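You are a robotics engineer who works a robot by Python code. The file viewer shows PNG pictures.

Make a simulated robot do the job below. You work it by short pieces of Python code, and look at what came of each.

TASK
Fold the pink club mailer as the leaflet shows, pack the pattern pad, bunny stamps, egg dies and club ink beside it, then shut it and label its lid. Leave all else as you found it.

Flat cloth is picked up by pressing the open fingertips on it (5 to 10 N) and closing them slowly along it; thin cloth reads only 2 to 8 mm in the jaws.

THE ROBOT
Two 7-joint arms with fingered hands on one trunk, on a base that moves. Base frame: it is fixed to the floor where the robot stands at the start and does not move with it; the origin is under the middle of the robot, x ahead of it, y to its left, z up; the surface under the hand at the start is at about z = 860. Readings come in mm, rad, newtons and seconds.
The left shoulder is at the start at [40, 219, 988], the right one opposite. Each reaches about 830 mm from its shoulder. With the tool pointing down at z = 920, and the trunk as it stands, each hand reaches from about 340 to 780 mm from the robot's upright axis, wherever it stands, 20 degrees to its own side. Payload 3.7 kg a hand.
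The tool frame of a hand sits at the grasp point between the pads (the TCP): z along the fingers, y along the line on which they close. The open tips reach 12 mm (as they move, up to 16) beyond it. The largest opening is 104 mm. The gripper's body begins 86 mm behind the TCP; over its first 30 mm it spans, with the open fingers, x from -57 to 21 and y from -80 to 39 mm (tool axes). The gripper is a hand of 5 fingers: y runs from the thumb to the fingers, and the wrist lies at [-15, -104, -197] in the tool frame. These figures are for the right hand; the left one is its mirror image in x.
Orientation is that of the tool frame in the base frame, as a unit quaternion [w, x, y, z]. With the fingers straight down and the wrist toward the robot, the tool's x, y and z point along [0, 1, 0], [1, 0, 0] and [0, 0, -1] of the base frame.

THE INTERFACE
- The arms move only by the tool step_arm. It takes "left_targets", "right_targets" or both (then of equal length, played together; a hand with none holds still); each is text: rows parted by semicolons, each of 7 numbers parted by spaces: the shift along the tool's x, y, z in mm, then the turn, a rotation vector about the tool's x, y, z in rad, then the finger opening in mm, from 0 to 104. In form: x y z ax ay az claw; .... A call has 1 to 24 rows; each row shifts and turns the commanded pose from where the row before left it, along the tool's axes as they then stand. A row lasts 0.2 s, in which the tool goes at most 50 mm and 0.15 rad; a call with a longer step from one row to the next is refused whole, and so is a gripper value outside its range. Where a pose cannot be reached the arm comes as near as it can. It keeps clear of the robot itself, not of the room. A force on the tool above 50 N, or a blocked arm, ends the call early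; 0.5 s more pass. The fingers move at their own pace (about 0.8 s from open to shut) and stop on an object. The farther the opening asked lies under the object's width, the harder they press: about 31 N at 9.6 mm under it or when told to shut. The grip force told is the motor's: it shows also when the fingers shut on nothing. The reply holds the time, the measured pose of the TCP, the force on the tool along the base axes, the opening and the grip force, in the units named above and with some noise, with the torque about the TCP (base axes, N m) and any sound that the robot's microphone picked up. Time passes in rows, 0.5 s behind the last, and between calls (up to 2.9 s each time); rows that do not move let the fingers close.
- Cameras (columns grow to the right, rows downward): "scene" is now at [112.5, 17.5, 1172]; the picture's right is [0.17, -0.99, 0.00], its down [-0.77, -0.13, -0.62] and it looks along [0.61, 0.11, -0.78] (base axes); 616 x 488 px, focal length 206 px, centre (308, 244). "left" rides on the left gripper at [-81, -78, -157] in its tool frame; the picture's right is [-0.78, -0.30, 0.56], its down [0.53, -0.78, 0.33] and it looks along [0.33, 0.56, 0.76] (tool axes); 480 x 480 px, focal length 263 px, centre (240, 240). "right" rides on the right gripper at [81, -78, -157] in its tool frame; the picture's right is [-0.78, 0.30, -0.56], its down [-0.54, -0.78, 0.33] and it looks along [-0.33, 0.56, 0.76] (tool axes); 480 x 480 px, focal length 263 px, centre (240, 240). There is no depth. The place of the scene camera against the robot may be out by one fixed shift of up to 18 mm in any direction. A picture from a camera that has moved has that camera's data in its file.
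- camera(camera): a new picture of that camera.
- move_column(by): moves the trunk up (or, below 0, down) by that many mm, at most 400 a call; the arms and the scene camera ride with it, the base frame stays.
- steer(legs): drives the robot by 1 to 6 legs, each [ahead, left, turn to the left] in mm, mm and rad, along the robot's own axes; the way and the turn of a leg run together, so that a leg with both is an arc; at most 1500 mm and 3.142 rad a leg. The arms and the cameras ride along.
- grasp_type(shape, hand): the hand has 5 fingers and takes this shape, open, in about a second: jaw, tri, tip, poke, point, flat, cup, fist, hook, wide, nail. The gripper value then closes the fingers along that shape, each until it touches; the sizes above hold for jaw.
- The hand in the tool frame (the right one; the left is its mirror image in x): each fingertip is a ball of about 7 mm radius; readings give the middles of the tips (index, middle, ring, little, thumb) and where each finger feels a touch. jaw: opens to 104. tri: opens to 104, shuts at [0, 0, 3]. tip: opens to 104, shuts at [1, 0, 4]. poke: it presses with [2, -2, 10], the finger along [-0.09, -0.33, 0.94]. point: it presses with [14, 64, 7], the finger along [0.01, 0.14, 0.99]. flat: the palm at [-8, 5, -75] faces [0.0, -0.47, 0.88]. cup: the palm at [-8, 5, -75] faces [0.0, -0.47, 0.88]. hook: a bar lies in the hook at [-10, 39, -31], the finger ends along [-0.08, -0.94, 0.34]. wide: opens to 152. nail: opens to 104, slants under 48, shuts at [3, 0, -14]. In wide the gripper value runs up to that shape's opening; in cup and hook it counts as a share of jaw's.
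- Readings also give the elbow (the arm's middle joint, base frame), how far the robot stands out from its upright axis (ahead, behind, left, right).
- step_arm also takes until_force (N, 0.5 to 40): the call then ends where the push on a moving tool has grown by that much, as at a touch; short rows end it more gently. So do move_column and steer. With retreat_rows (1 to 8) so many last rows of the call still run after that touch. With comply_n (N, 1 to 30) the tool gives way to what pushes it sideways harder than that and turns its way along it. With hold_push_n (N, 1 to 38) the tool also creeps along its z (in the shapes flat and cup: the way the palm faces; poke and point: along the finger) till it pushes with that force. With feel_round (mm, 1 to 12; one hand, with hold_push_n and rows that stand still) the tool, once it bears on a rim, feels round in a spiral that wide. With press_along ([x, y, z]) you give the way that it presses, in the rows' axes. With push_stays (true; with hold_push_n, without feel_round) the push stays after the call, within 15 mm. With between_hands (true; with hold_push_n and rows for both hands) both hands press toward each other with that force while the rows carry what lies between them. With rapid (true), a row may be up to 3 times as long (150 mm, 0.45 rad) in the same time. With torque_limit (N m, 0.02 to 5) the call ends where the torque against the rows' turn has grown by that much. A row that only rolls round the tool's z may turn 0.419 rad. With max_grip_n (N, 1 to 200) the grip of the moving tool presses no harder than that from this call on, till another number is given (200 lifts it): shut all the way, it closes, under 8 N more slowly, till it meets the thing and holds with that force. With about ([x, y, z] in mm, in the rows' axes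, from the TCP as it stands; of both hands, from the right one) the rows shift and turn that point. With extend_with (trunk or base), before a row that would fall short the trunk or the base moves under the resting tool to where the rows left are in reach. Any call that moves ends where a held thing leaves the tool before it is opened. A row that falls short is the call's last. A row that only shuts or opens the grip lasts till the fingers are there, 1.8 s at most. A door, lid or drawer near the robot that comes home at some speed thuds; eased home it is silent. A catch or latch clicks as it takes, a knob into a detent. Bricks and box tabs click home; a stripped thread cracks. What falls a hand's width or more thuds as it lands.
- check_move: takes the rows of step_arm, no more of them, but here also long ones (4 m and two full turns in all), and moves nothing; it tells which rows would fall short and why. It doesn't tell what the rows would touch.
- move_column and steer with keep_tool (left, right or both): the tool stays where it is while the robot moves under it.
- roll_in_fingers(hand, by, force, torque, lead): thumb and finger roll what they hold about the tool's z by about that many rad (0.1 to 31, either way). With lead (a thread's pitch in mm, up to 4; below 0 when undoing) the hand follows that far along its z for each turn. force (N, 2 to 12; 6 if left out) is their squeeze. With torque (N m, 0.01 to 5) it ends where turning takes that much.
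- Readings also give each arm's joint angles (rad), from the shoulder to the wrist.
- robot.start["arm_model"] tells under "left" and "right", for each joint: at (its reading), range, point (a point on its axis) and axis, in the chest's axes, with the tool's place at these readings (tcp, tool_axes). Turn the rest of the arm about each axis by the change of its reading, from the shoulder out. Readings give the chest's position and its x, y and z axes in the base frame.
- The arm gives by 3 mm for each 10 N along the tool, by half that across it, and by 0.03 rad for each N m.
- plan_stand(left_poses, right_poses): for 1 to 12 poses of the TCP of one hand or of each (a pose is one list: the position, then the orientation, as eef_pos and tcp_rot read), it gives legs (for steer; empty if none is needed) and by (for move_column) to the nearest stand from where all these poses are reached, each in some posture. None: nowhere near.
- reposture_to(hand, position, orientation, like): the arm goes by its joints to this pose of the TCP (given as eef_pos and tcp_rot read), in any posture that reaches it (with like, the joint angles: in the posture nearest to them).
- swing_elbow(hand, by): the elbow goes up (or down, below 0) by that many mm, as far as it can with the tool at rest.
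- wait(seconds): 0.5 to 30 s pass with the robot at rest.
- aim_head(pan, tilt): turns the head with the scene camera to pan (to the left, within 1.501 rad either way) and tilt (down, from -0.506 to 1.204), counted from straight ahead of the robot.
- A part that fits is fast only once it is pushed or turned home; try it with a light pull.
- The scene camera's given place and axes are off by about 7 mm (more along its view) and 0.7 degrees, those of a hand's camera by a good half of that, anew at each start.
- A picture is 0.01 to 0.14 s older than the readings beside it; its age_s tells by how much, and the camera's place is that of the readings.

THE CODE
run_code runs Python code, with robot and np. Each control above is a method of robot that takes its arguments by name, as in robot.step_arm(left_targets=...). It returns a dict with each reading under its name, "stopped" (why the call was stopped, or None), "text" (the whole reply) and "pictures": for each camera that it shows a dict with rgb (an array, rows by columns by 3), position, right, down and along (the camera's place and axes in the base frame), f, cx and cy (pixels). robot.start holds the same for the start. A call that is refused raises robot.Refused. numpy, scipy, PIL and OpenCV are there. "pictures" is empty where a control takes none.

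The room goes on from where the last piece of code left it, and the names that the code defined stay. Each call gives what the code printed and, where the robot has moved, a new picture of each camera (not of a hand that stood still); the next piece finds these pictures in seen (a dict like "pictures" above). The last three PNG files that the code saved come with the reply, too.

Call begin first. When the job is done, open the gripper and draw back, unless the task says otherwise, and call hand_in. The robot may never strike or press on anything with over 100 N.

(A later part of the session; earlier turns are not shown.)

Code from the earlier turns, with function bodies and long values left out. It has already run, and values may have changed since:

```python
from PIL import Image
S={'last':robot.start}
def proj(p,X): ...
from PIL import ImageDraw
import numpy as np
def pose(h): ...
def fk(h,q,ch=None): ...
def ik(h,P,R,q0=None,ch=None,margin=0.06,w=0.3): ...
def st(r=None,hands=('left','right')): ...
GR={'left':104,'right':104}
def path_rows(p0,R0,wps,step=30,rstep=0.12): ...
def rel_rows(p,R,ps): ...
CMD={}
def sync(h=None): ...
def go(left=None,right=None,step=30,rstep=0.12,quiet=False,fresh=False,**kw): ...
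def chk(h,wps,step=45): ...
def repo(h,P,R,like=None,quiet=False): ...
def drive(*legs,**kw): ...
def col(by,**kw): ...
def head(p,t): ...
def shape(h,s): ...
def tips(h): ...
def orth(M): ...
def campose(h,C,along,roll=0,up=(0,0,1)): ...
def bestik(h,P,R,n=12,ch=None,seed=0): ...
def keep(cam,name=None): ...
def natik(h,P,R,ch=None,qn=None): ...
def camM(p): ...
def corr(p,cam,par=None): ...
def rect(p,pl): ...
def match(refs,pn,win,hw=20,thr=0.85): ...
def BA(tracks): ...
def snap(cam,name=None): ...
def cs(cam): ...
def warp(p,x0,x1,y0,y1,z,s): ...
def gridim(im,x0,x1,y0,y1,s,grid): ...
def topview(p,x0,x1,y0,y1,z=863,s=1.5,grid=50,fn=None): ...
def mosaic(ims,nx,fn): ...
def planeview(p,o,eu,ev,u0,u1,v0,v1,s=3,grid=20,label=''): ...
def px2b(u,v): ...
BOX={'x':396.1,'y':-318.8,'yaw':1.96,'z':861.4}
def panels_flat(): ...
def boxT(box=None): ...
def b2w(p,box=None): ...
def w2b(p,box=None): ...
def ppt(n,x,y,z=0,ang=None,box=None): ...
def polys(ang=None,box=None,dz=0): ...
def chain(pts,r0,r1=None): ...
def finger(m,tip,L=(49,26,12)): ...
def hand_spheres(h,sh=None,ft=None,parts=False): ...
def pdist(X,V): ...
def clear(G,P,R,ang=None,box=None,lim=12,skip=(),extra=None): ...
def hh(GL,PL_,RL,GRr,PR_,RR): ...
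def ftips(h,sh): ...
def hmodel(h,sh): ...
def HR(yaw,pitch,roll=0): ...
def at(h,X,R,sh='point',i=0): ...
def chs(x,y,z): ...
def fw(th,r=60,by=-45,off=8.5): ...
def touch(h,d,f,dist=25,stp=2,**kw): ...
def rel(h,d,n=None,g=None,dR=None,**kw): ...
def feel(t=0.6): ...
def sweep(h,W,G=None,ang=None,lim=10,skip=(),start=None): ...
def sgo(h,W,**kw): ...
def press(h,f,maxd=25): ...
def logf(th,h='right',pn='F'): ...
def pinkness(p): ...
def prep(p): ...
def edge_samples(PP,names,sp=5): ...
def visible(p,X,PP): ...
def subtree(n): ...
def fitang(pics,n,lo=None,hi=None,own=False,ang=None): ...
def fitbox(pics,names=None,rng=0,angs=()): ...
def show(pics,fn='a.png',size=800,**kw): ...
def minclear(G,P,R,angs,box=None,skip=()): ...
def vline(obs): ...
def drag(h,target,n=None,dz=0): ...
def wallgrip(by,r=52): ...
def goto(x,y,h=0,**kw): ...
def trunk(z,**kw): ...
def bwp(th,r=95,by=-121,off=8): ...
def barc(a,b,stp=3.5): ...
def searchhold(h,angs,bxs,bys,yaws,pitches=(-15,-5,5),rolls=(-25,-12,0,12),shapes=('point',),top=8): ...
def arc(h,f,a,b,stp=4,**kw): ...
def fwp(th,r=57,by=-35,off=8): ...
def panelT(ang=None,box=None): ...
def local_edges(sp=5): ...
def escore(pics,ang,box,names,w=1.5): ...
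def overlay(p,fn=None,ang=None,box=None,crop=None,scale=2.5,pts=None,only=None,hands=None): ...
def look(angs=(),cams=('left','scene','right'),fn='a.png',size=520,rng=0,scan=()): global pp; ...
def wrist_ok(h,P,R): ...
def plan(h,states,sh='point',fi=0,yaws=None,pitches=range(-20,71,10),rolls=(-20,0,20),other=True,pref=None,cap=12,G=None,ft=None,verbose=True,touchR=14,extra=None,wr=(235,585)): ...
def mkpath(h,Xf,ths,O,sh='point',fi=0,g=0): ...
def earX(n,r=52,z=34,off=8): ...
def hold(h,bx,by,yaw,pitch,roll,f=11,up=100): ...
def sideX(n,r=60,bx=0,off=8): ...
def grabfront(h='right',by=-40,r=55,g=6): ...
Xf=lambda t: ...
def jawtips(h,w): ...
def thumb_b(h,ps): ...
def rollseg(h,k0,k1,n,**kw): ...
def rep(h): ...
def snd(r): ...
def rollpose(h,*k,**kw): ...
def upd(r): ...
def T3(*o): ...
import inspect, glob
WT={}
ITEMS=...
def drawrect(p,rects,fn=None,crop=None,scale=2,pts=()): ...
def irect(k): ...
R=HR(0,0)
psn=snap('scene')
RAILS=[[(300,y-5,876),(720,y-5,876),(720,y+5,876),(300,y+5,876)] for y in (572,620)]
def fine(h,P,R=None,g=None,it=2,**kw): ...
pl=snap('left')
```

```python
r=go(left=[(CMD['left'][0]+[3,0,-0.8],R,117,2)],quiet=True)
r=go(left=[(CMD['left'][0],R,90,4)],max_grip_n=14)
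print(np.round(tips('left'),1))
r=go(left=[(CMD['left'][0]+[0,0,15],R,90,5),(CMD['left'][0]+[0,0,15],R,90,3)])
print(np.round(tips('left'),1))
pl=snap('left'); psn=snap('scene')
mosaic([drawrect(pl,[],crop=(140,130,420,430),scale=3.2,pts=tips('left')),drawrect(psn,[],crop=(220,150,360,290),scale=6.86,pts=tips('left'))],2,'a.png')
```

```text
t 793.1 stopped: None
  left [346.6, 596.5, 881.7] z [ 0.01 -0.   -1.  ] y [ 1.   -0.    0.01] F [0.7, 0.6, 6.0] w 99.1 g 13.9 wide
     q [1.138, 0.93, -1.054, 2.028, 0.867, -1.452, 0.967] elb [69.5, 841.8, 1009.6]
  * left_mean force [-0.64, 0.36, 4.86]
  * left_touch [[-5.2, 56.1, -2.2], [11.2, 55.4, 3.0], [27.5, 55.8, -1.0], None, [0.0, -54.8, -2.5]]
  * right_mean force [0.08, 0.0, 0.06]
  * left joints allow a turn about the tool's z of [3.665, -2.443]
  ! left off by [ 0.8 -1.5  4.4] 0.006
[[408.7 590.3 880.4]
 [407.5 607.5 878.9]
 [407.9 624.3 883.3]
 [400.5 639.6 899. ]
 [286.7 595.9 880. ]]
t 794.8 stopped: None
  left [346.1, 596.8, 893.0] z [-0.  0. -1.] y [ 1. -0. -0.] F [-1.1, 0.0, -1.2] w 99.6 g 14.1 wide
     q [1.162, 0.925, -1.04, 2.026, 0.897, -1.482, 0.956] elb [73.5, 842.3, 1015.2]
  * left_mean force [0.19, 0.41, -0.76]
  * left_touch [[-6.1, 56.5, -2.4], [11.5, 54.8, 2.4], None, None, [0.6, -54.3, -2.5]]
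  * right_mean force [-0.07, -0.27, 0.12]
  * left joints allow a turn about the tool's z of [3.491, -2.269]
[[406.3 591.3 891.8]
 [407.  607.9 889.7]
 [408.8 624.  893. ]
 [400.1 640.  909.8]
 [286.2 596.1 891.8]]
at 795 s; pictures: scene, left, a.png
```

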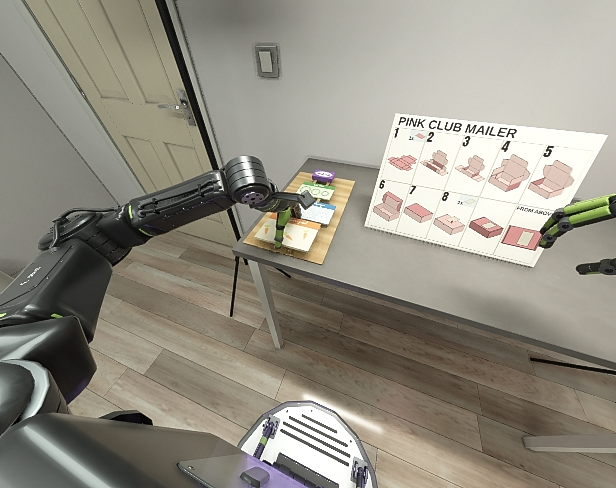

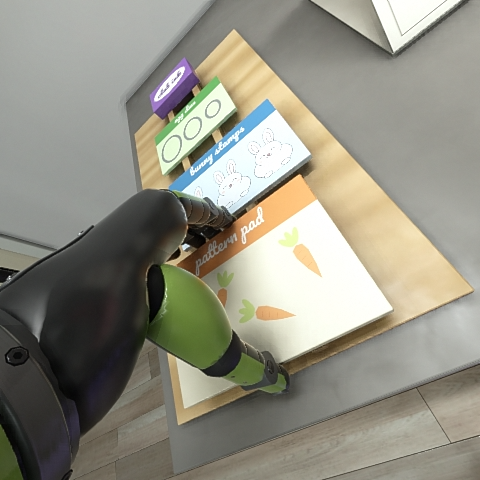

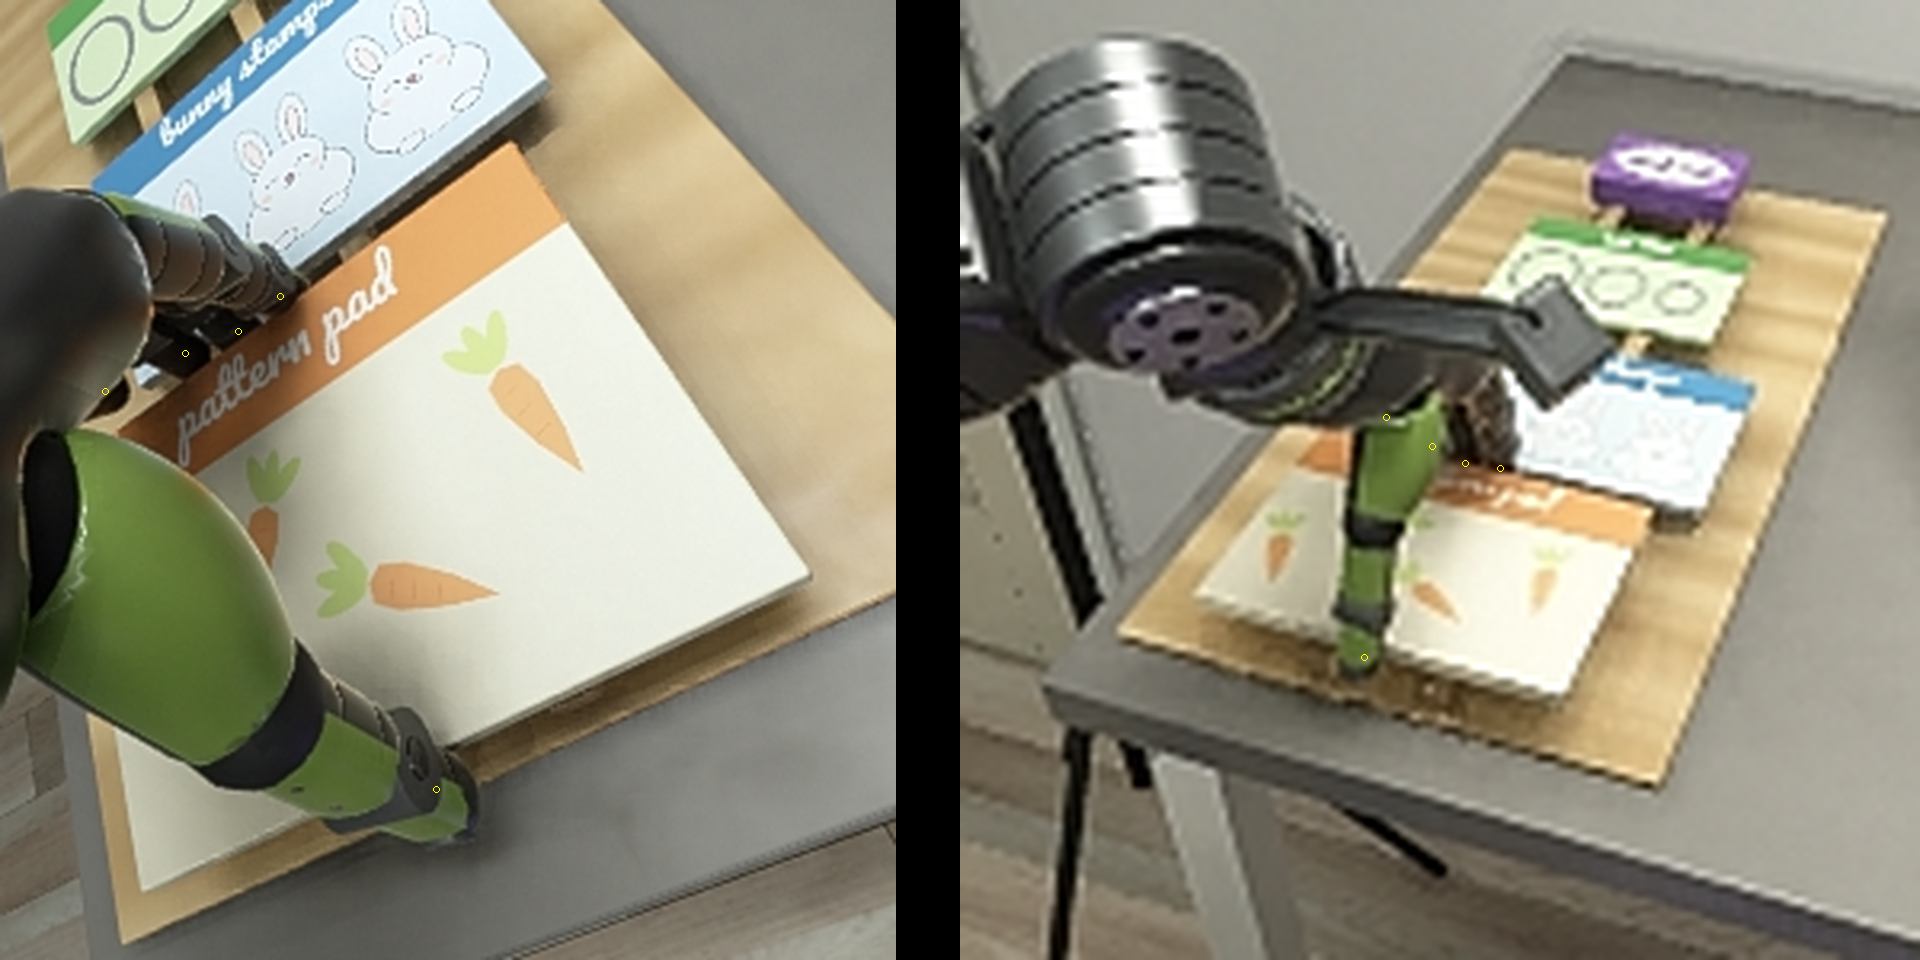

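```python
r=go(left=[(np.array([345,596,930.]),R,90,4),(np.array([310,596,1010.]),R,90,7)])
r=upd(robot.wait(seconds=2)); print(r['left_touch'],r['left_mean force'])
pl=snap('left'); psn=snap('scene')
mosaic([drawrect(pl,[],crop=(140,130,420,430),scale=3.2,pts=tips('left')),drawrect(psn,[],crop=(180,100,360,280),scale=5.3,pts=tips('left'))],2,'a.png')
```

```text
t 797.5 stopped: None
  left [311.3, 594.8, 1011.1] z [-0.  0. -1.] y [ 1. -0. -0.] F [0.7, 0.6, -1.2] w 99.5 g 13.8 wide
     q [1.405, 0.909, -0.916, 2.082, 1.147, -1.756, 0.965] elb [88.4, 836.8, 1064.7]
  * left_touch [[-5.6, 55.4, -1.9], [10.8, 55.1, 3.8], [27.1, 54.8, -2.1], None, [-0.7, -54.6, -1.2]]
  * left joints allow a turn about the tool's z of [3.491, -2.443]
[[-6.2, 55.5, -1.1], [11.0, 55.9, 3.5], [26.3, 55.9, -1.7], None, [0.2, -53.6, -1.3]] [0.13, 0.09, -0.91]
at 799 s; pictures: scene, left, a.png
```

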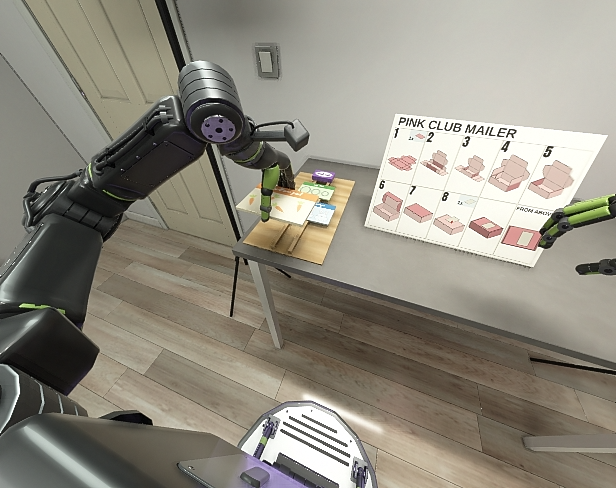

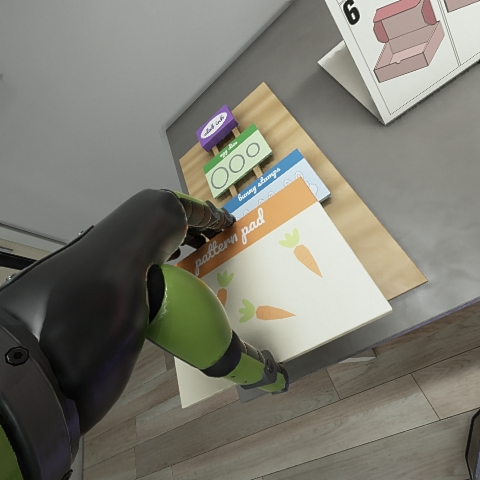

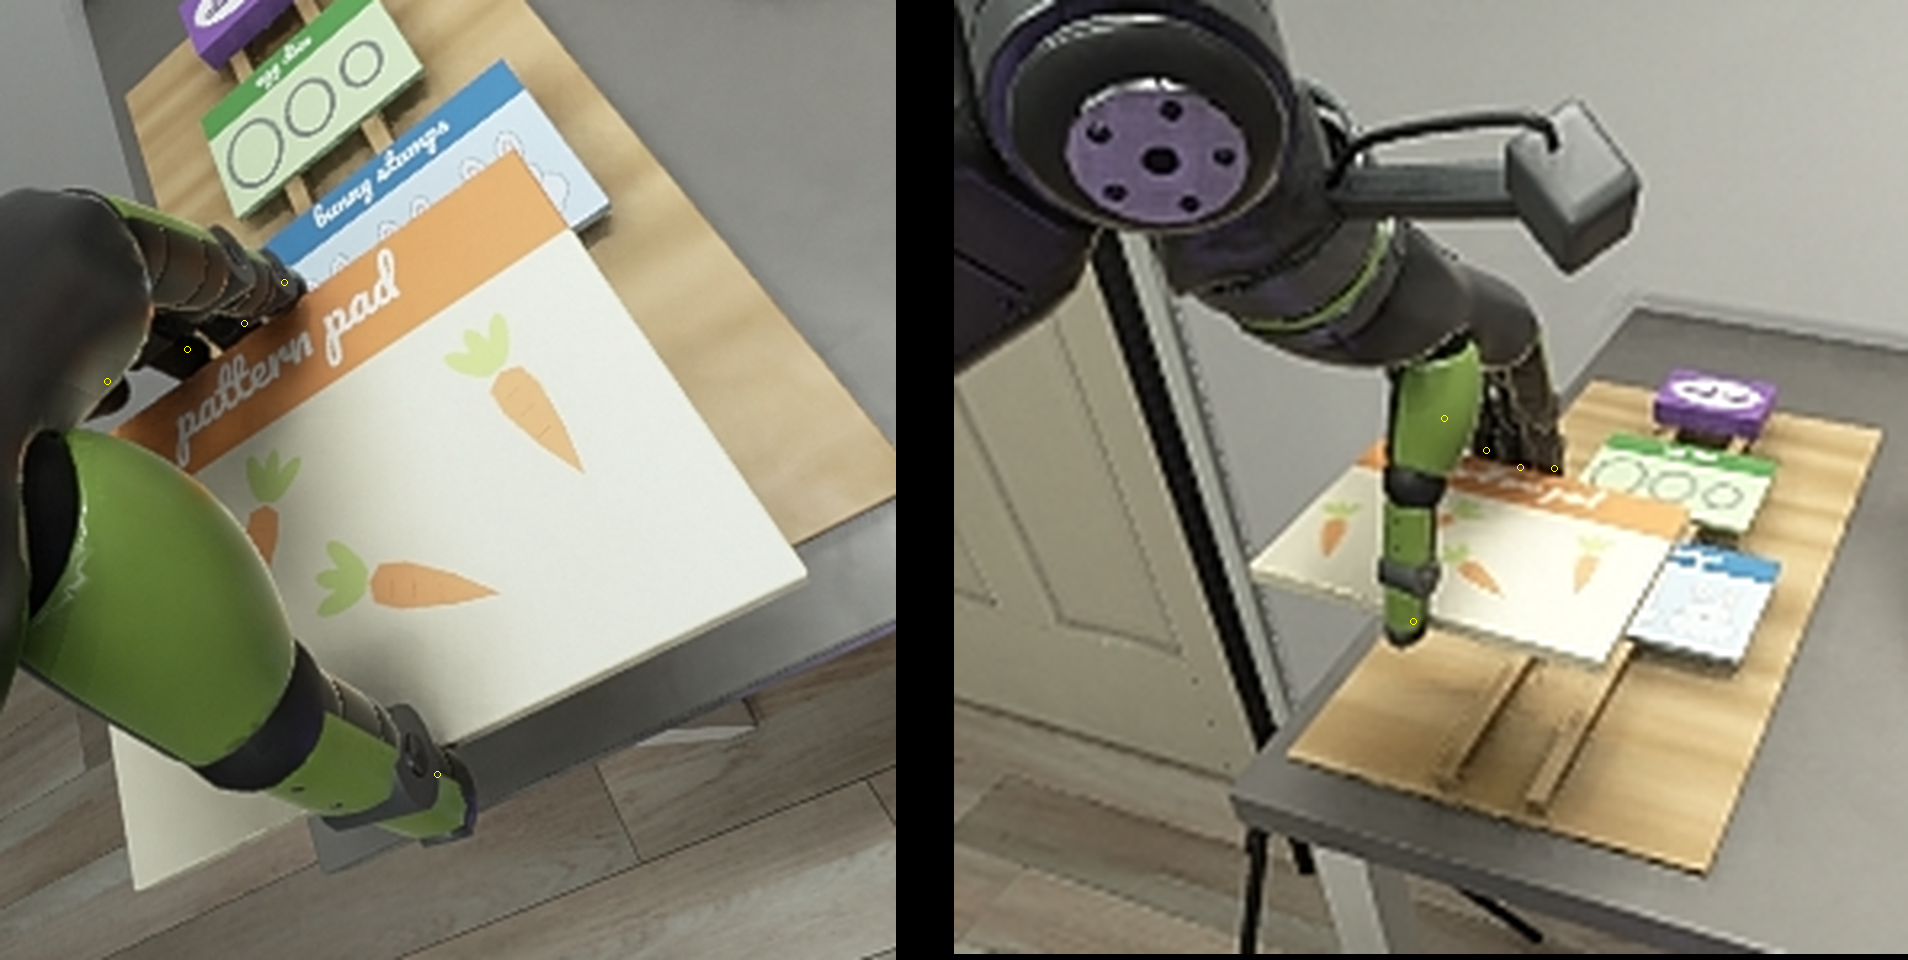

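```python
goto(-153,-440,0)
print(S['last'].get('left_touch'))
head(0.15,0.8)
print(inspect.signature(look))
look(angs=('LID','B'),rng=4)
st()
```

```text
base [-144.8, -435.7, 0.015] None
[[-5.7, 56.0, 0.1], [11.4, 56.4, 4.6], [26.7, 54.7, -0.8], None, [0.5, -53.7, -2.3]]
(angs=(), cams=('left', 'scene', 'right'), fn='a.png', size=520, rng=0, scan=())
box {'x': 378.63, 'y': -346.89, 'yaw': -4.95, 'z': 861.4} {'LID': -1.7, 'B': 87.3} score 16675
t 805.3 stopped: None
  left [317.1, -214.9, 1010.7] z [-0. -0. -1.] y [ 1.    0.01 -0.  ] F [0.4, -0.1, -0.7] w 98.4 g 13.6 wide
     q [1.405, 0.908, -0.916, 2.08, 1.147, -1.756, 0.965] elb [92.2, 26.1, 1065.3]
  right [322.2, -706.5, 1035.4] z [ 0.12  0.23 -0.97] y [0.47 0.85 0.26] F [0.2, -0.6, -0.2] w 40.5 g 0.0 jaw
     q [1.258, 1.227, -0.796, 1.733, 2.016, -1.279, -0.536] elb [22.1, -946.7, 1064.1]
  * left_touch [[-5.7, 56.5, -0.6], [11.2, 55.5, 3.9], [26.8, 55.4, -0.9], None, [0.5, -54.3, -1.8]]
at 805 s; pictures: scene, right, left, a.png
```

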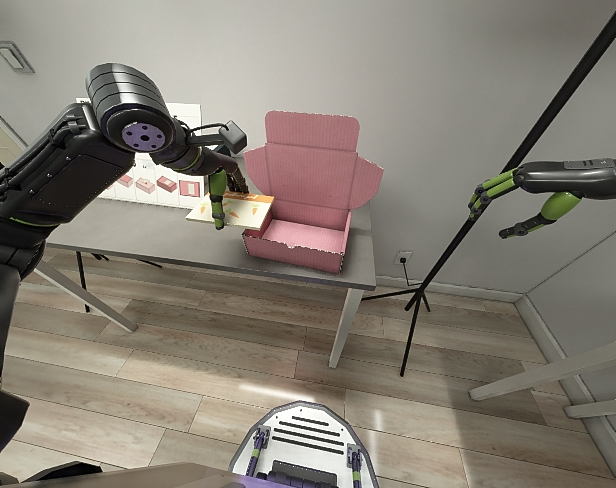

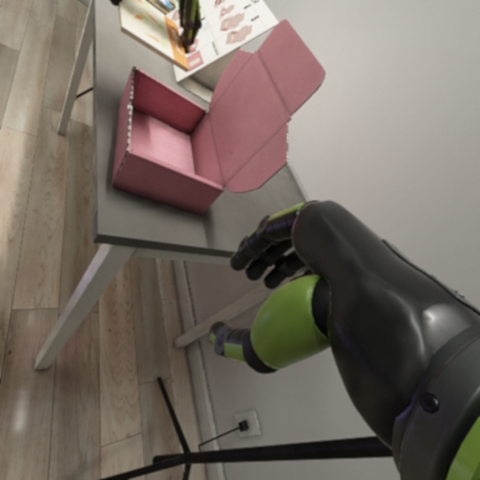

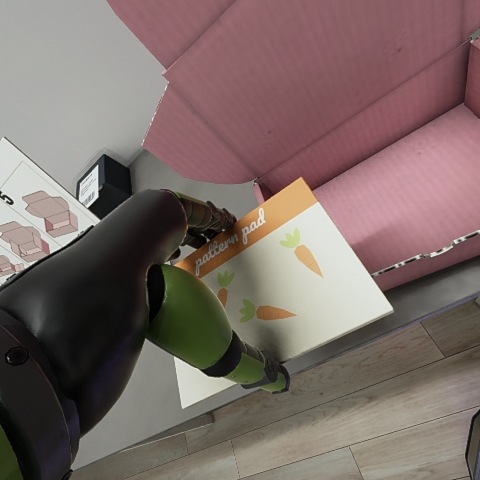

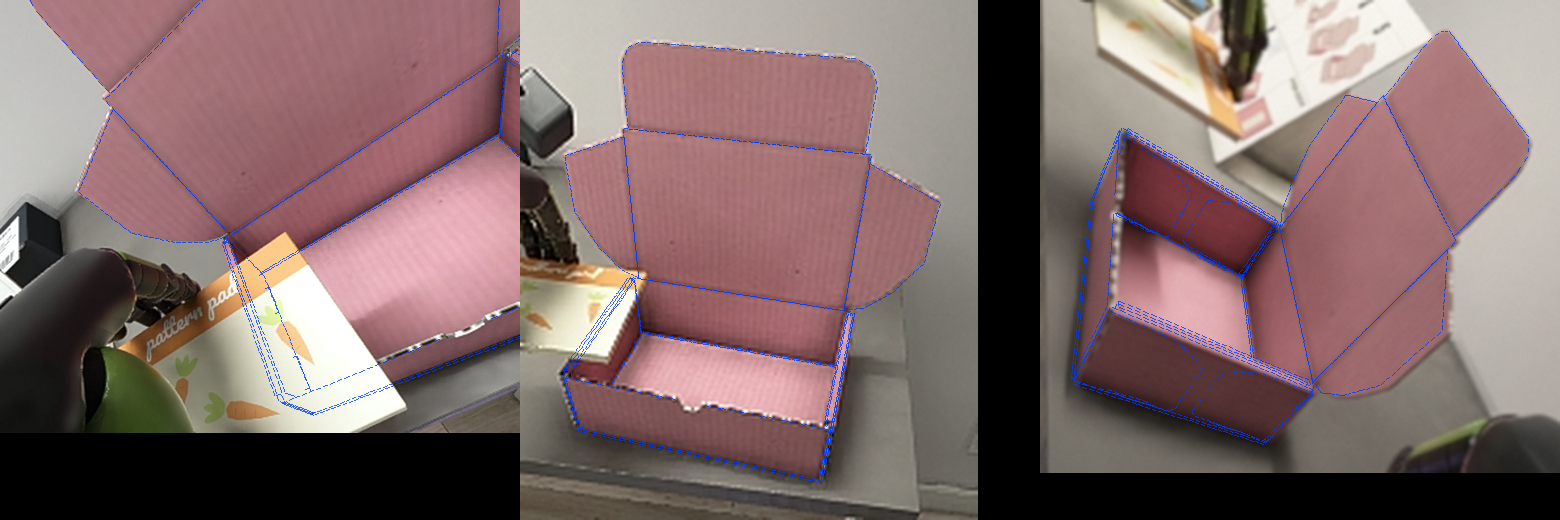

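```python
R=HR(BOX['yaw'],0)
W=[(b2w([-15,0,145]),R,90),(b2w([-2,0,120]),R,90,3),(b2w([-2,0,88]),R,90,4)]
print(chk('left',W+[(b2w([-2,0,10]),R,90)]))
r=go(left=W,step=15)
fine('left',b2w([-2,0,88]))
look(angs=(),size=640)
print(np.round(w2b(tips('left')[0]),1),np.round(w2b(tips('left')[4]),1))
```

```text
every row is in reach
left fingertips at the last pose, as now bent (base frame): [[437.0, -357.0, 869.0], [438.0, -340.0, 867.0], [440.0, -324.0, 872.0], [434.0, -308.0, 888.0], [317.0, -341.0, 870.0]]
t 809.6 stopped: None
  left [377.4, -346.3, 949.3] z [-0. -0. -1.] y [ 1.   -0.08 -0.  ] F [-0.4, -0.4, -1.5] w 99.3 g 14.0 wide
     q [1.367, 0.524, -1.114, 1.85, 0.901, -1.649, 1.031] elb [164.9, -70.3, 1040.7]
  * left_touch [[-6.0, 56.2, -0.9], [11.1, 55.8, 3.4], [27.2, 54.7, -1.8], None, [0.1, -54.3, -2.1]]
  * left joints allow a turn about the tool's z of [2.443, -2.443]
left at [ 377.7 -345.7  948.7]
box {'x': 380.87, 'y': -346.43, 'yaw': -5.1, 'z': 861.4} {} score 17158
[58.3 -6.3 85.7] [-63.1  -0.7  85.9]
at 811 s; pictures: scene, left, a.png
```

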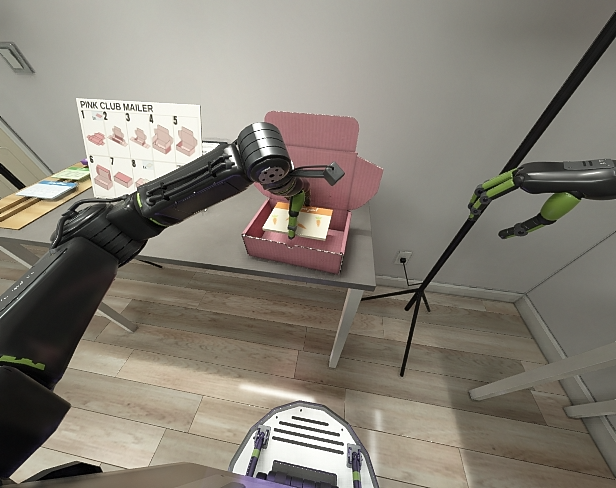

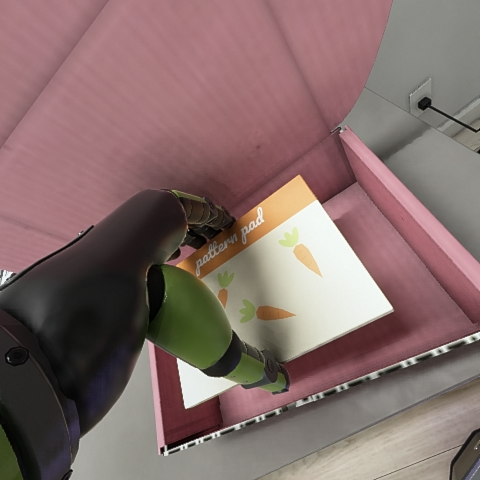

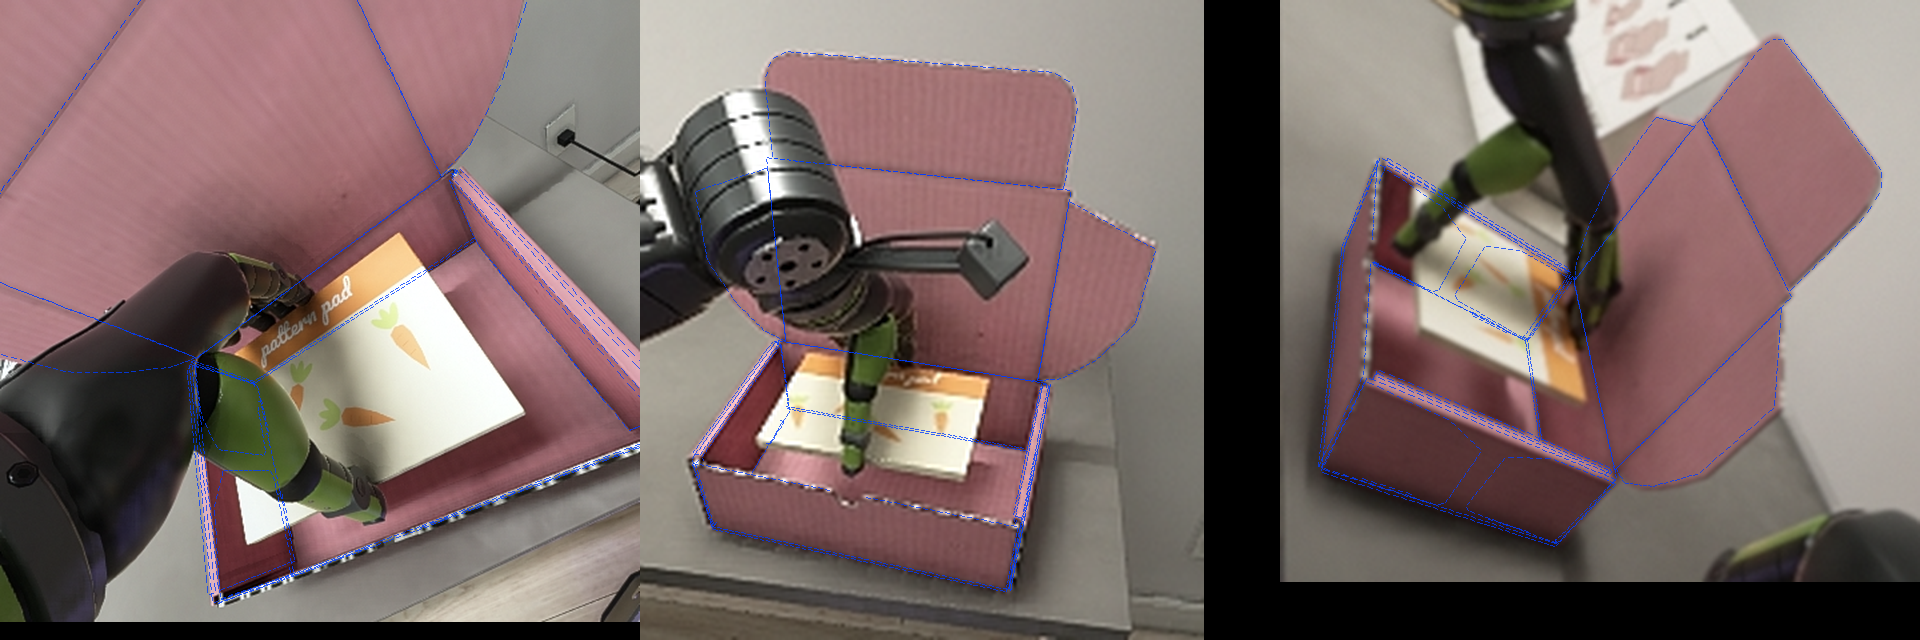

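```python
off=CMD['left'][0]-pose('left')[0]
r=go(left=[(b2w([-1.5,0,60])+off,R,90,7),(b2w([-1.5,0,25])+off,R,90,8),(b2w([-1.5,0,8])+off,R,90,8)],until_force=2.5)
print(np.round(w2b(pose('left')[0]),1),[np.round(w2b(t),1) for t in tips('left')])
```

```text
t 816.3 stopped: stopped in row 23 (left hand): the force on the tool changed by as much as was asked; the commanded pose now lies on the row's line, as far along as the tool got
  left [379.2, -345.6, 873.0] z [ 0. -0. -1.] y [ 1.   -0.08  0.  ] F [0.3, 0.7, 1.2] w 99.4 g 13.4 wide
     q [1.218, 0.552, -1.178, 1.862, 0.756, -1.527, 1.054] elb [153.4, -62.2, 998.9]
  * left_touch [[-6.6, 55.9, -1.0], [10.5, 57.9, 5.0], [26.9, 54.9, -0.4], None, [-0.4, -54.2, -2.1]]
  * left joints allow a turn about the tool's z of [2.793, -2.443]
  * stopped in row 23 (left hand) the force on the tool changed by as much as was asked; the commanded pose now lies on the row's line, as far along as the tool got
  ! left off by [ 0.3 -0.1  3.2] 0.007
[-1.7  0.7 11.6] [array([59.8, -6.1, 10.3]), array([58.8, 11.6,  7.9]), array([59. , 28.6, 12.3]), array([51.8, 44.3, 28.7]), array([-61.6,  -0.5,   9.9])]
at 816 s; pictures: scene, left
```

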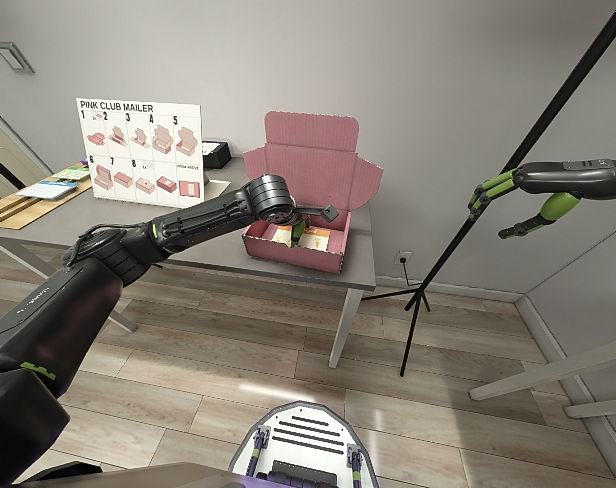

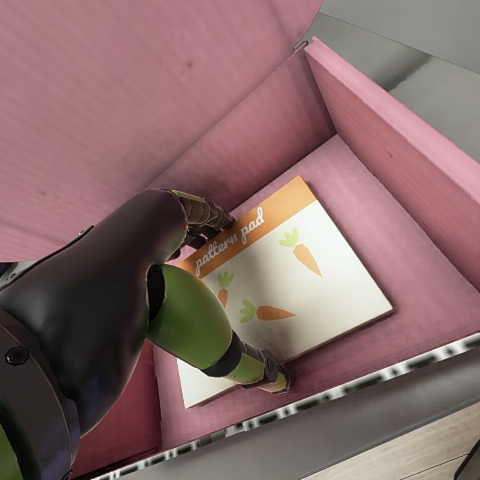

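```python
r=go(left=[(CMD['left'][0]+[0,0,0.5],R,115,4)])
print([np.round(w2b(t),1) for t in tips('left')])
r=go(left=[(CMD['left'][0]+[0,0,20],R,115,6)],until_force=5)
r=go(left=[(CMD['left'][0]+[0,0,20],R,100,3),(b2w([-5,0,110]),R,100,4),(b2w([-50,30,150]),R,100,3)],quiet=True)
look(angs=(),size=640)
```

```text
t 817.4 stopped: None
  left [379.7, -345.3, 873.0] z [ 0.    0.01 -1.  ] y [ 1.   -0.09 -0.  ] F [0.4, -0.9, 1.0] w 111.8 g 0.0 wide
     q [1.222, 0.548, -1.182, 1.857, 0.761, -1.529, 1.04] elb [155.9, -62.3, 997.8]
  * left joints allow a turn about the tool's z of [2.793, -2.443]
[array([60.8, -4. , 10. ]), array([63.5, 12.4, 11.5]), array([65. , 28.3, 14.6]), array([55.7, 42.9, 31.2]), array([-68.3,   1.3,  11.9])]
t 818.9 stopped: None
  left [379.7, -346.4, 893.7] z [ 0.    0.01 -1.  ] y [ 1.   -0.09  0.  ] F [0.2, 0.5, -0.9] w 111.9 g 0.1 wide
     q [1.255, 0.539, -1.159, 1.857, 0.792, -1.566, 1.031] elb [161.1, -68.3, 1006.3]
  * left joints allow a turn about the tool's z of [2.618, -2.618]
box {'x': 378.82, 'y': -346.38, 'yaw': -4.76, 'z': 861.4} {} score 21107
at 822 s; pictures: scene, left, a.png
```

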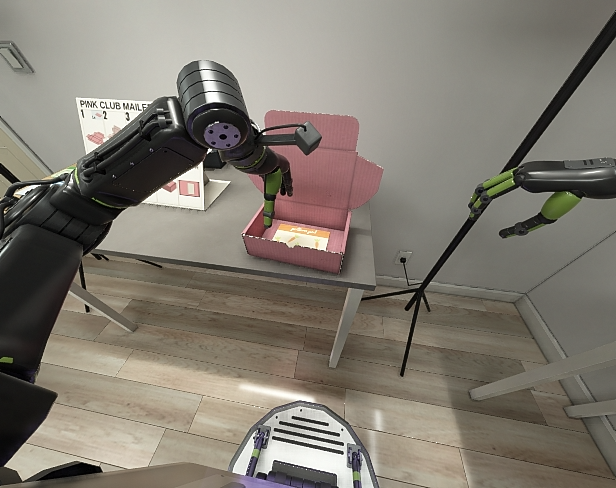

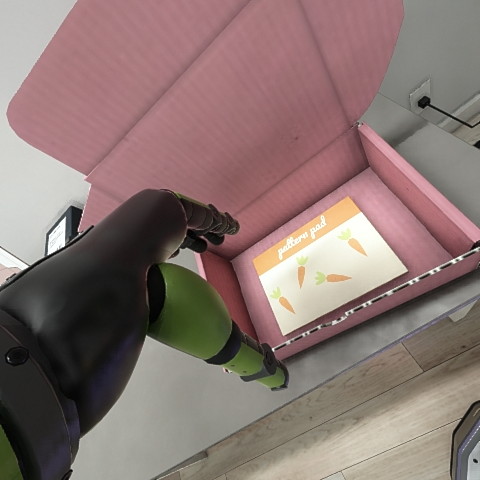

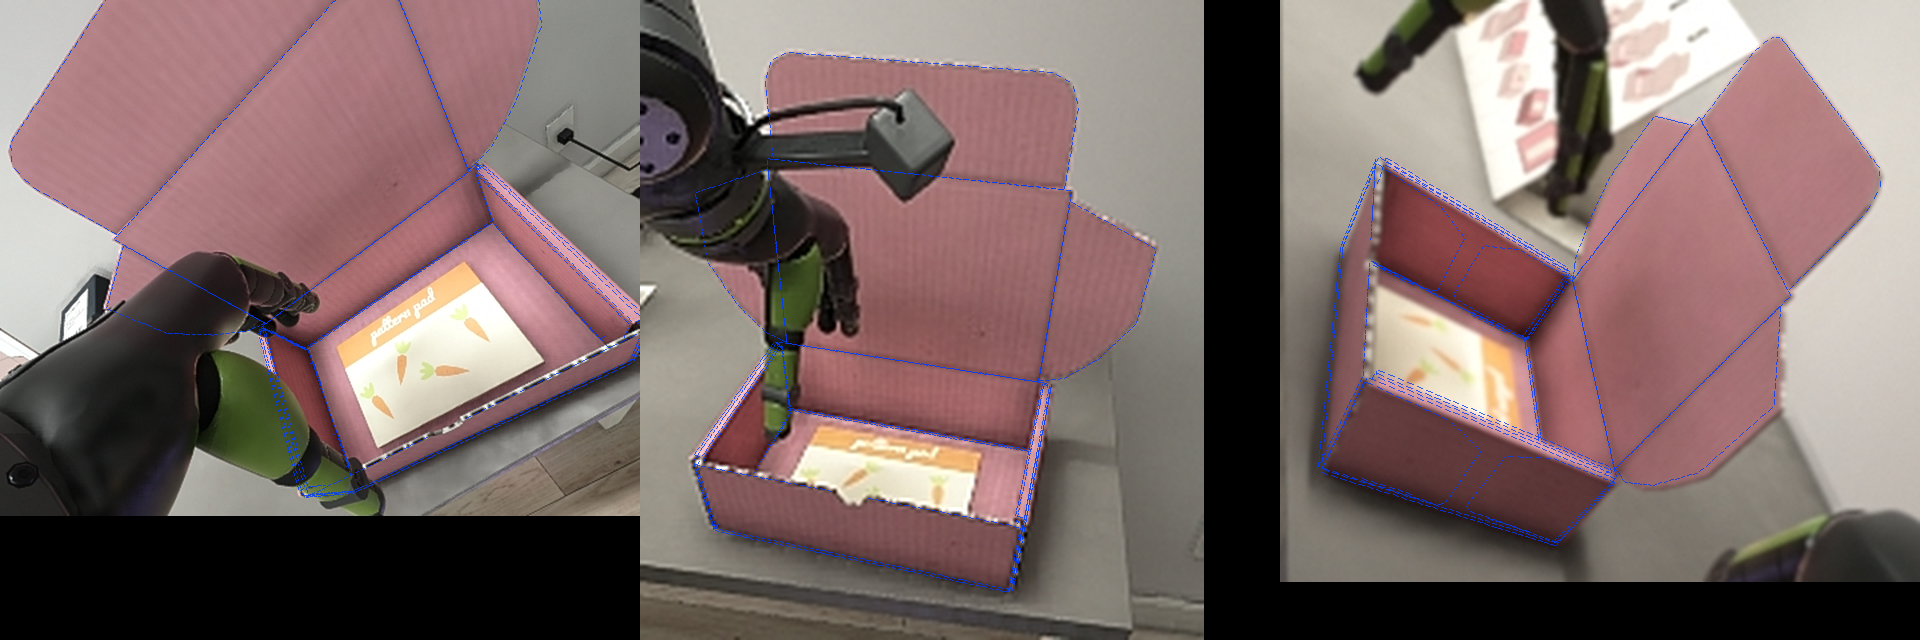

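```python
go(left=[(np.array([310,-215,1010.]),HR(0,0),106)],quiet=True)
goto(-140,370,0)
head(0.35,0.8)
R=HR(0,0)
sgo('left',[(np.array([440,594,960.]),R,106),(np.array([468.5,594,915.]),R,106,4)],quiet=True)
fine('left',[468.5,594,915])
pl=snap('left'); psn=snap('scene'); ITEMS.pop('pad',None)
mosaic([drawrect(pl,[irect(k) for k in ITEMS]+RAILS,crop=(120,100,440,420),scale=3,pts=tips('left')),drawrect(psn,[irect(k) for k in ITEMS],crop=(220,150,360,290),scale=6.86,pts=tips('left'))],2,'a.png')
st()
```

```text
! left off by [ 1.7 -0.7  1.9] 0.009
base [-134.6, 359.2, 0.001] None
  ! left off by [ 0.   2.6 -0.8] 0.005
left at [469.2 594.2 915.2]
t 832.4 stopped: None
  left [469.2, 594.2, 915.2] z [-0.  0. -1.] y [ 1. -0. -0.] F [0.5, -0.1, -0.9] w 104.4 g 0.0 wide
     q [1.293, 0.756, -1.058, 1.576, 0.935, -1.395, 0.705] elb [140.0, 785.2, 1024.0]
  right [328.7, 80.5, 1035.4] z [ 0.13  0.22 -0.97] y [0.49 0.84 0.26] F [0.4, 0.4, 0.3] w 40.5 g 0.1 jaw
     q [1.278, 1.23, -0.813, 1.731, 2.023, -1.279, -0.536] elb [21.1, -155.9, 1063.5]
  * left joints allow a turn about the tool's z of [1.745, -2.094]
at 832 s; pictures: scene, right, left, a.png
```

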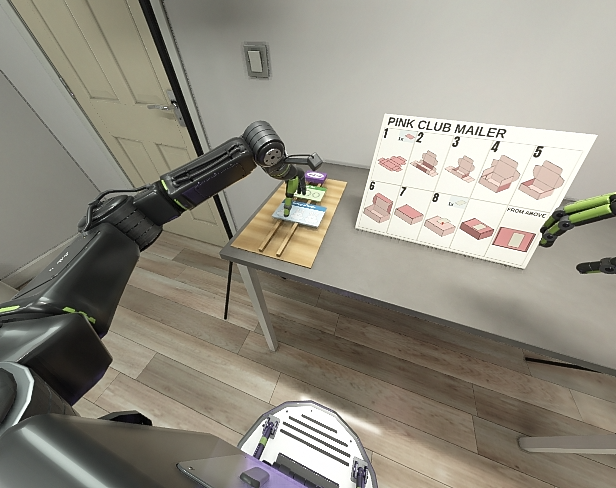

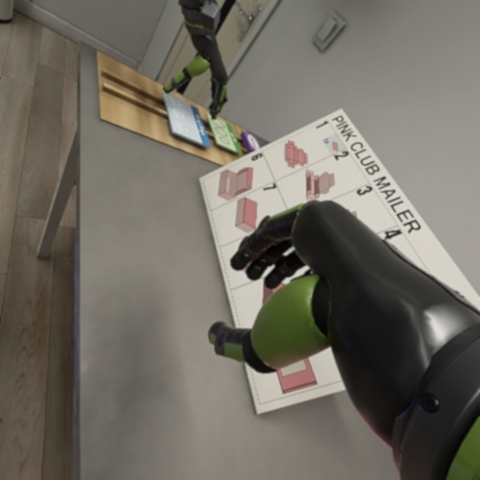

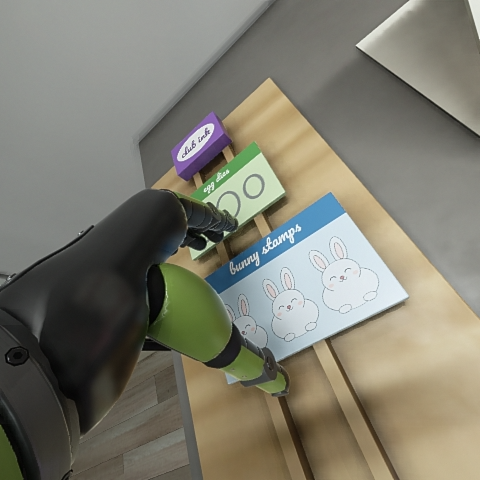

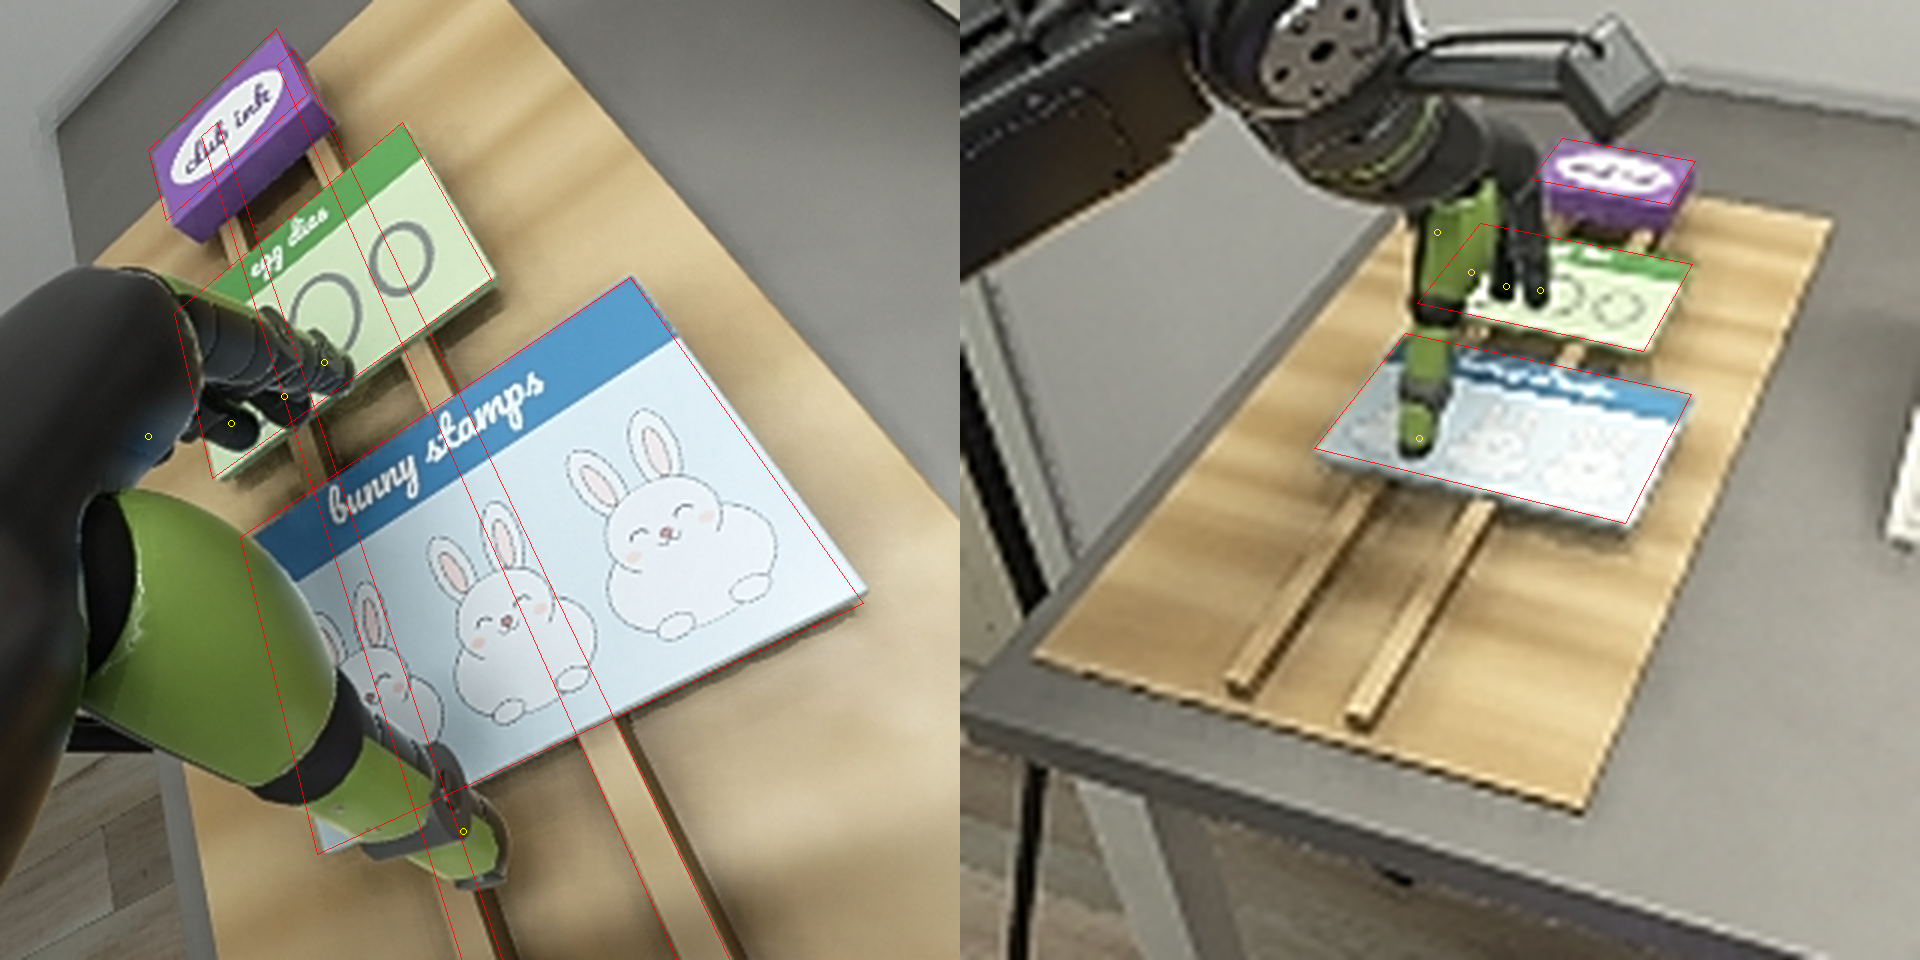

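```python
off=CMD['left'][0]-pose('left')[0]
r=go(left=[(np.array([469,593.5,895])+off,R,109,4),(np.array([469,593.5,882.6])+off,R,109,8)],until_force=2)
print(np.round(tips('left'),1))
if r['stopped'] is None or pose('left')[0][2]<885.5:
    r=go(left=[(CMD['left'][0],R,76,4)],max_grip_n=14)
    print(np.round(tips('left'),1))
    r=go(left=[(CMD['left'][0]+[0,0,15],R,76,5),(CMD['left'][0]+[0,0,15],R,76,3)])
pl=snap('left'); psn=snap('scene')
mosaic([drawrect(pl,[],crop=(140,130,420,430),scale=3.2,pts=tips('left')),drawrect(psn,[],crop=(220,150,360,290),scale=6.86,pts=tips('left'))],2,'a.png')
```

```text
t 835.2 stopped: None
  left [468.3, 592.9, 883.6] z [ 0.  0. -1.] y [ 1. -0. -0.] F [0.8, -0.7, 0.7] w 100.0 g 0.0 wide
     q [1.229, 0.759, -1.072, 1.585, 0.892, -1.335, 0.726] elb [136.2, 783.3, 1013.0]
  * left_touch [None, None, [28.4, 63.4, 5.1], None, None]
  * left joints allow a turn about the tool's z of [1.745, -2.094]
[[525.2 587.1 880.4]
 [529.5 604.  880.4]
 [531.1 620.5 883.6]
 [527.7 635.7 904. ]
 [405.9 592.6 884.4]]
t 836.9 stopped: None
  left [466.5, 592.8, 884.0] z [ 0.    0.01 -1.  ] y [ 1. -0.  0.] F [-0.5, -0.2, 3.0] w 93.2 g 13.6 wide
     q [1.23, 0.759, -1.072, 1.587, 0.888, -1.337, 0.726] elb [139.6, 785.0, 1014.2]
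  * left_mean force [0.25, -0.14, 2.41]
  * left_touch [[-6.5, 48.6, -0.1], [11.1, 48.7, 4.7], [30.0, 54.0, 4.5], None, [-0.2, -47.7, 1.3]]
  * right_mean force [0.02, 0.06, 0.03]
  * left joints allow a turn about the tool's z of [1.745, -2.094]
  ! left off by [-2.1  0.9  2.6] 0.007
[[518.8 586.9 880.3]
 [519.1 603.4 880.6]
 [519.  620.8 883.8]
 [516.1 635.8 899.8]
 [412.7 593.5 881. ]]
t 838.6 stopped: None
  left [467.5, 593.2, 897.1] z [-0.  0. -1.] y [ 1. -0. -0.] F [-0.3, 0.3, -0.1] w 93.3 g 14.5 wide
     q [1.253, 0.757, -1.059, 1.587, 0.908, -1.368, 0.717] elb [139.8, 785.3, 1019.9]
  * left_mean force [0.33, 0.04, -0.34]
  * left_touch [[-5.2, 46.5, 1.2], [10.8, 47.1, 3.8], [27.2, 47.1, 0.1], None, [-0.1, -49.8, 1.1]]
  * right_mean force [-0.19, 0.54, 0.1]
  * left joints allow a turn about the tool's z of [1.745, -2.094]
at 839 s; pictures: scene, left, a.png
```

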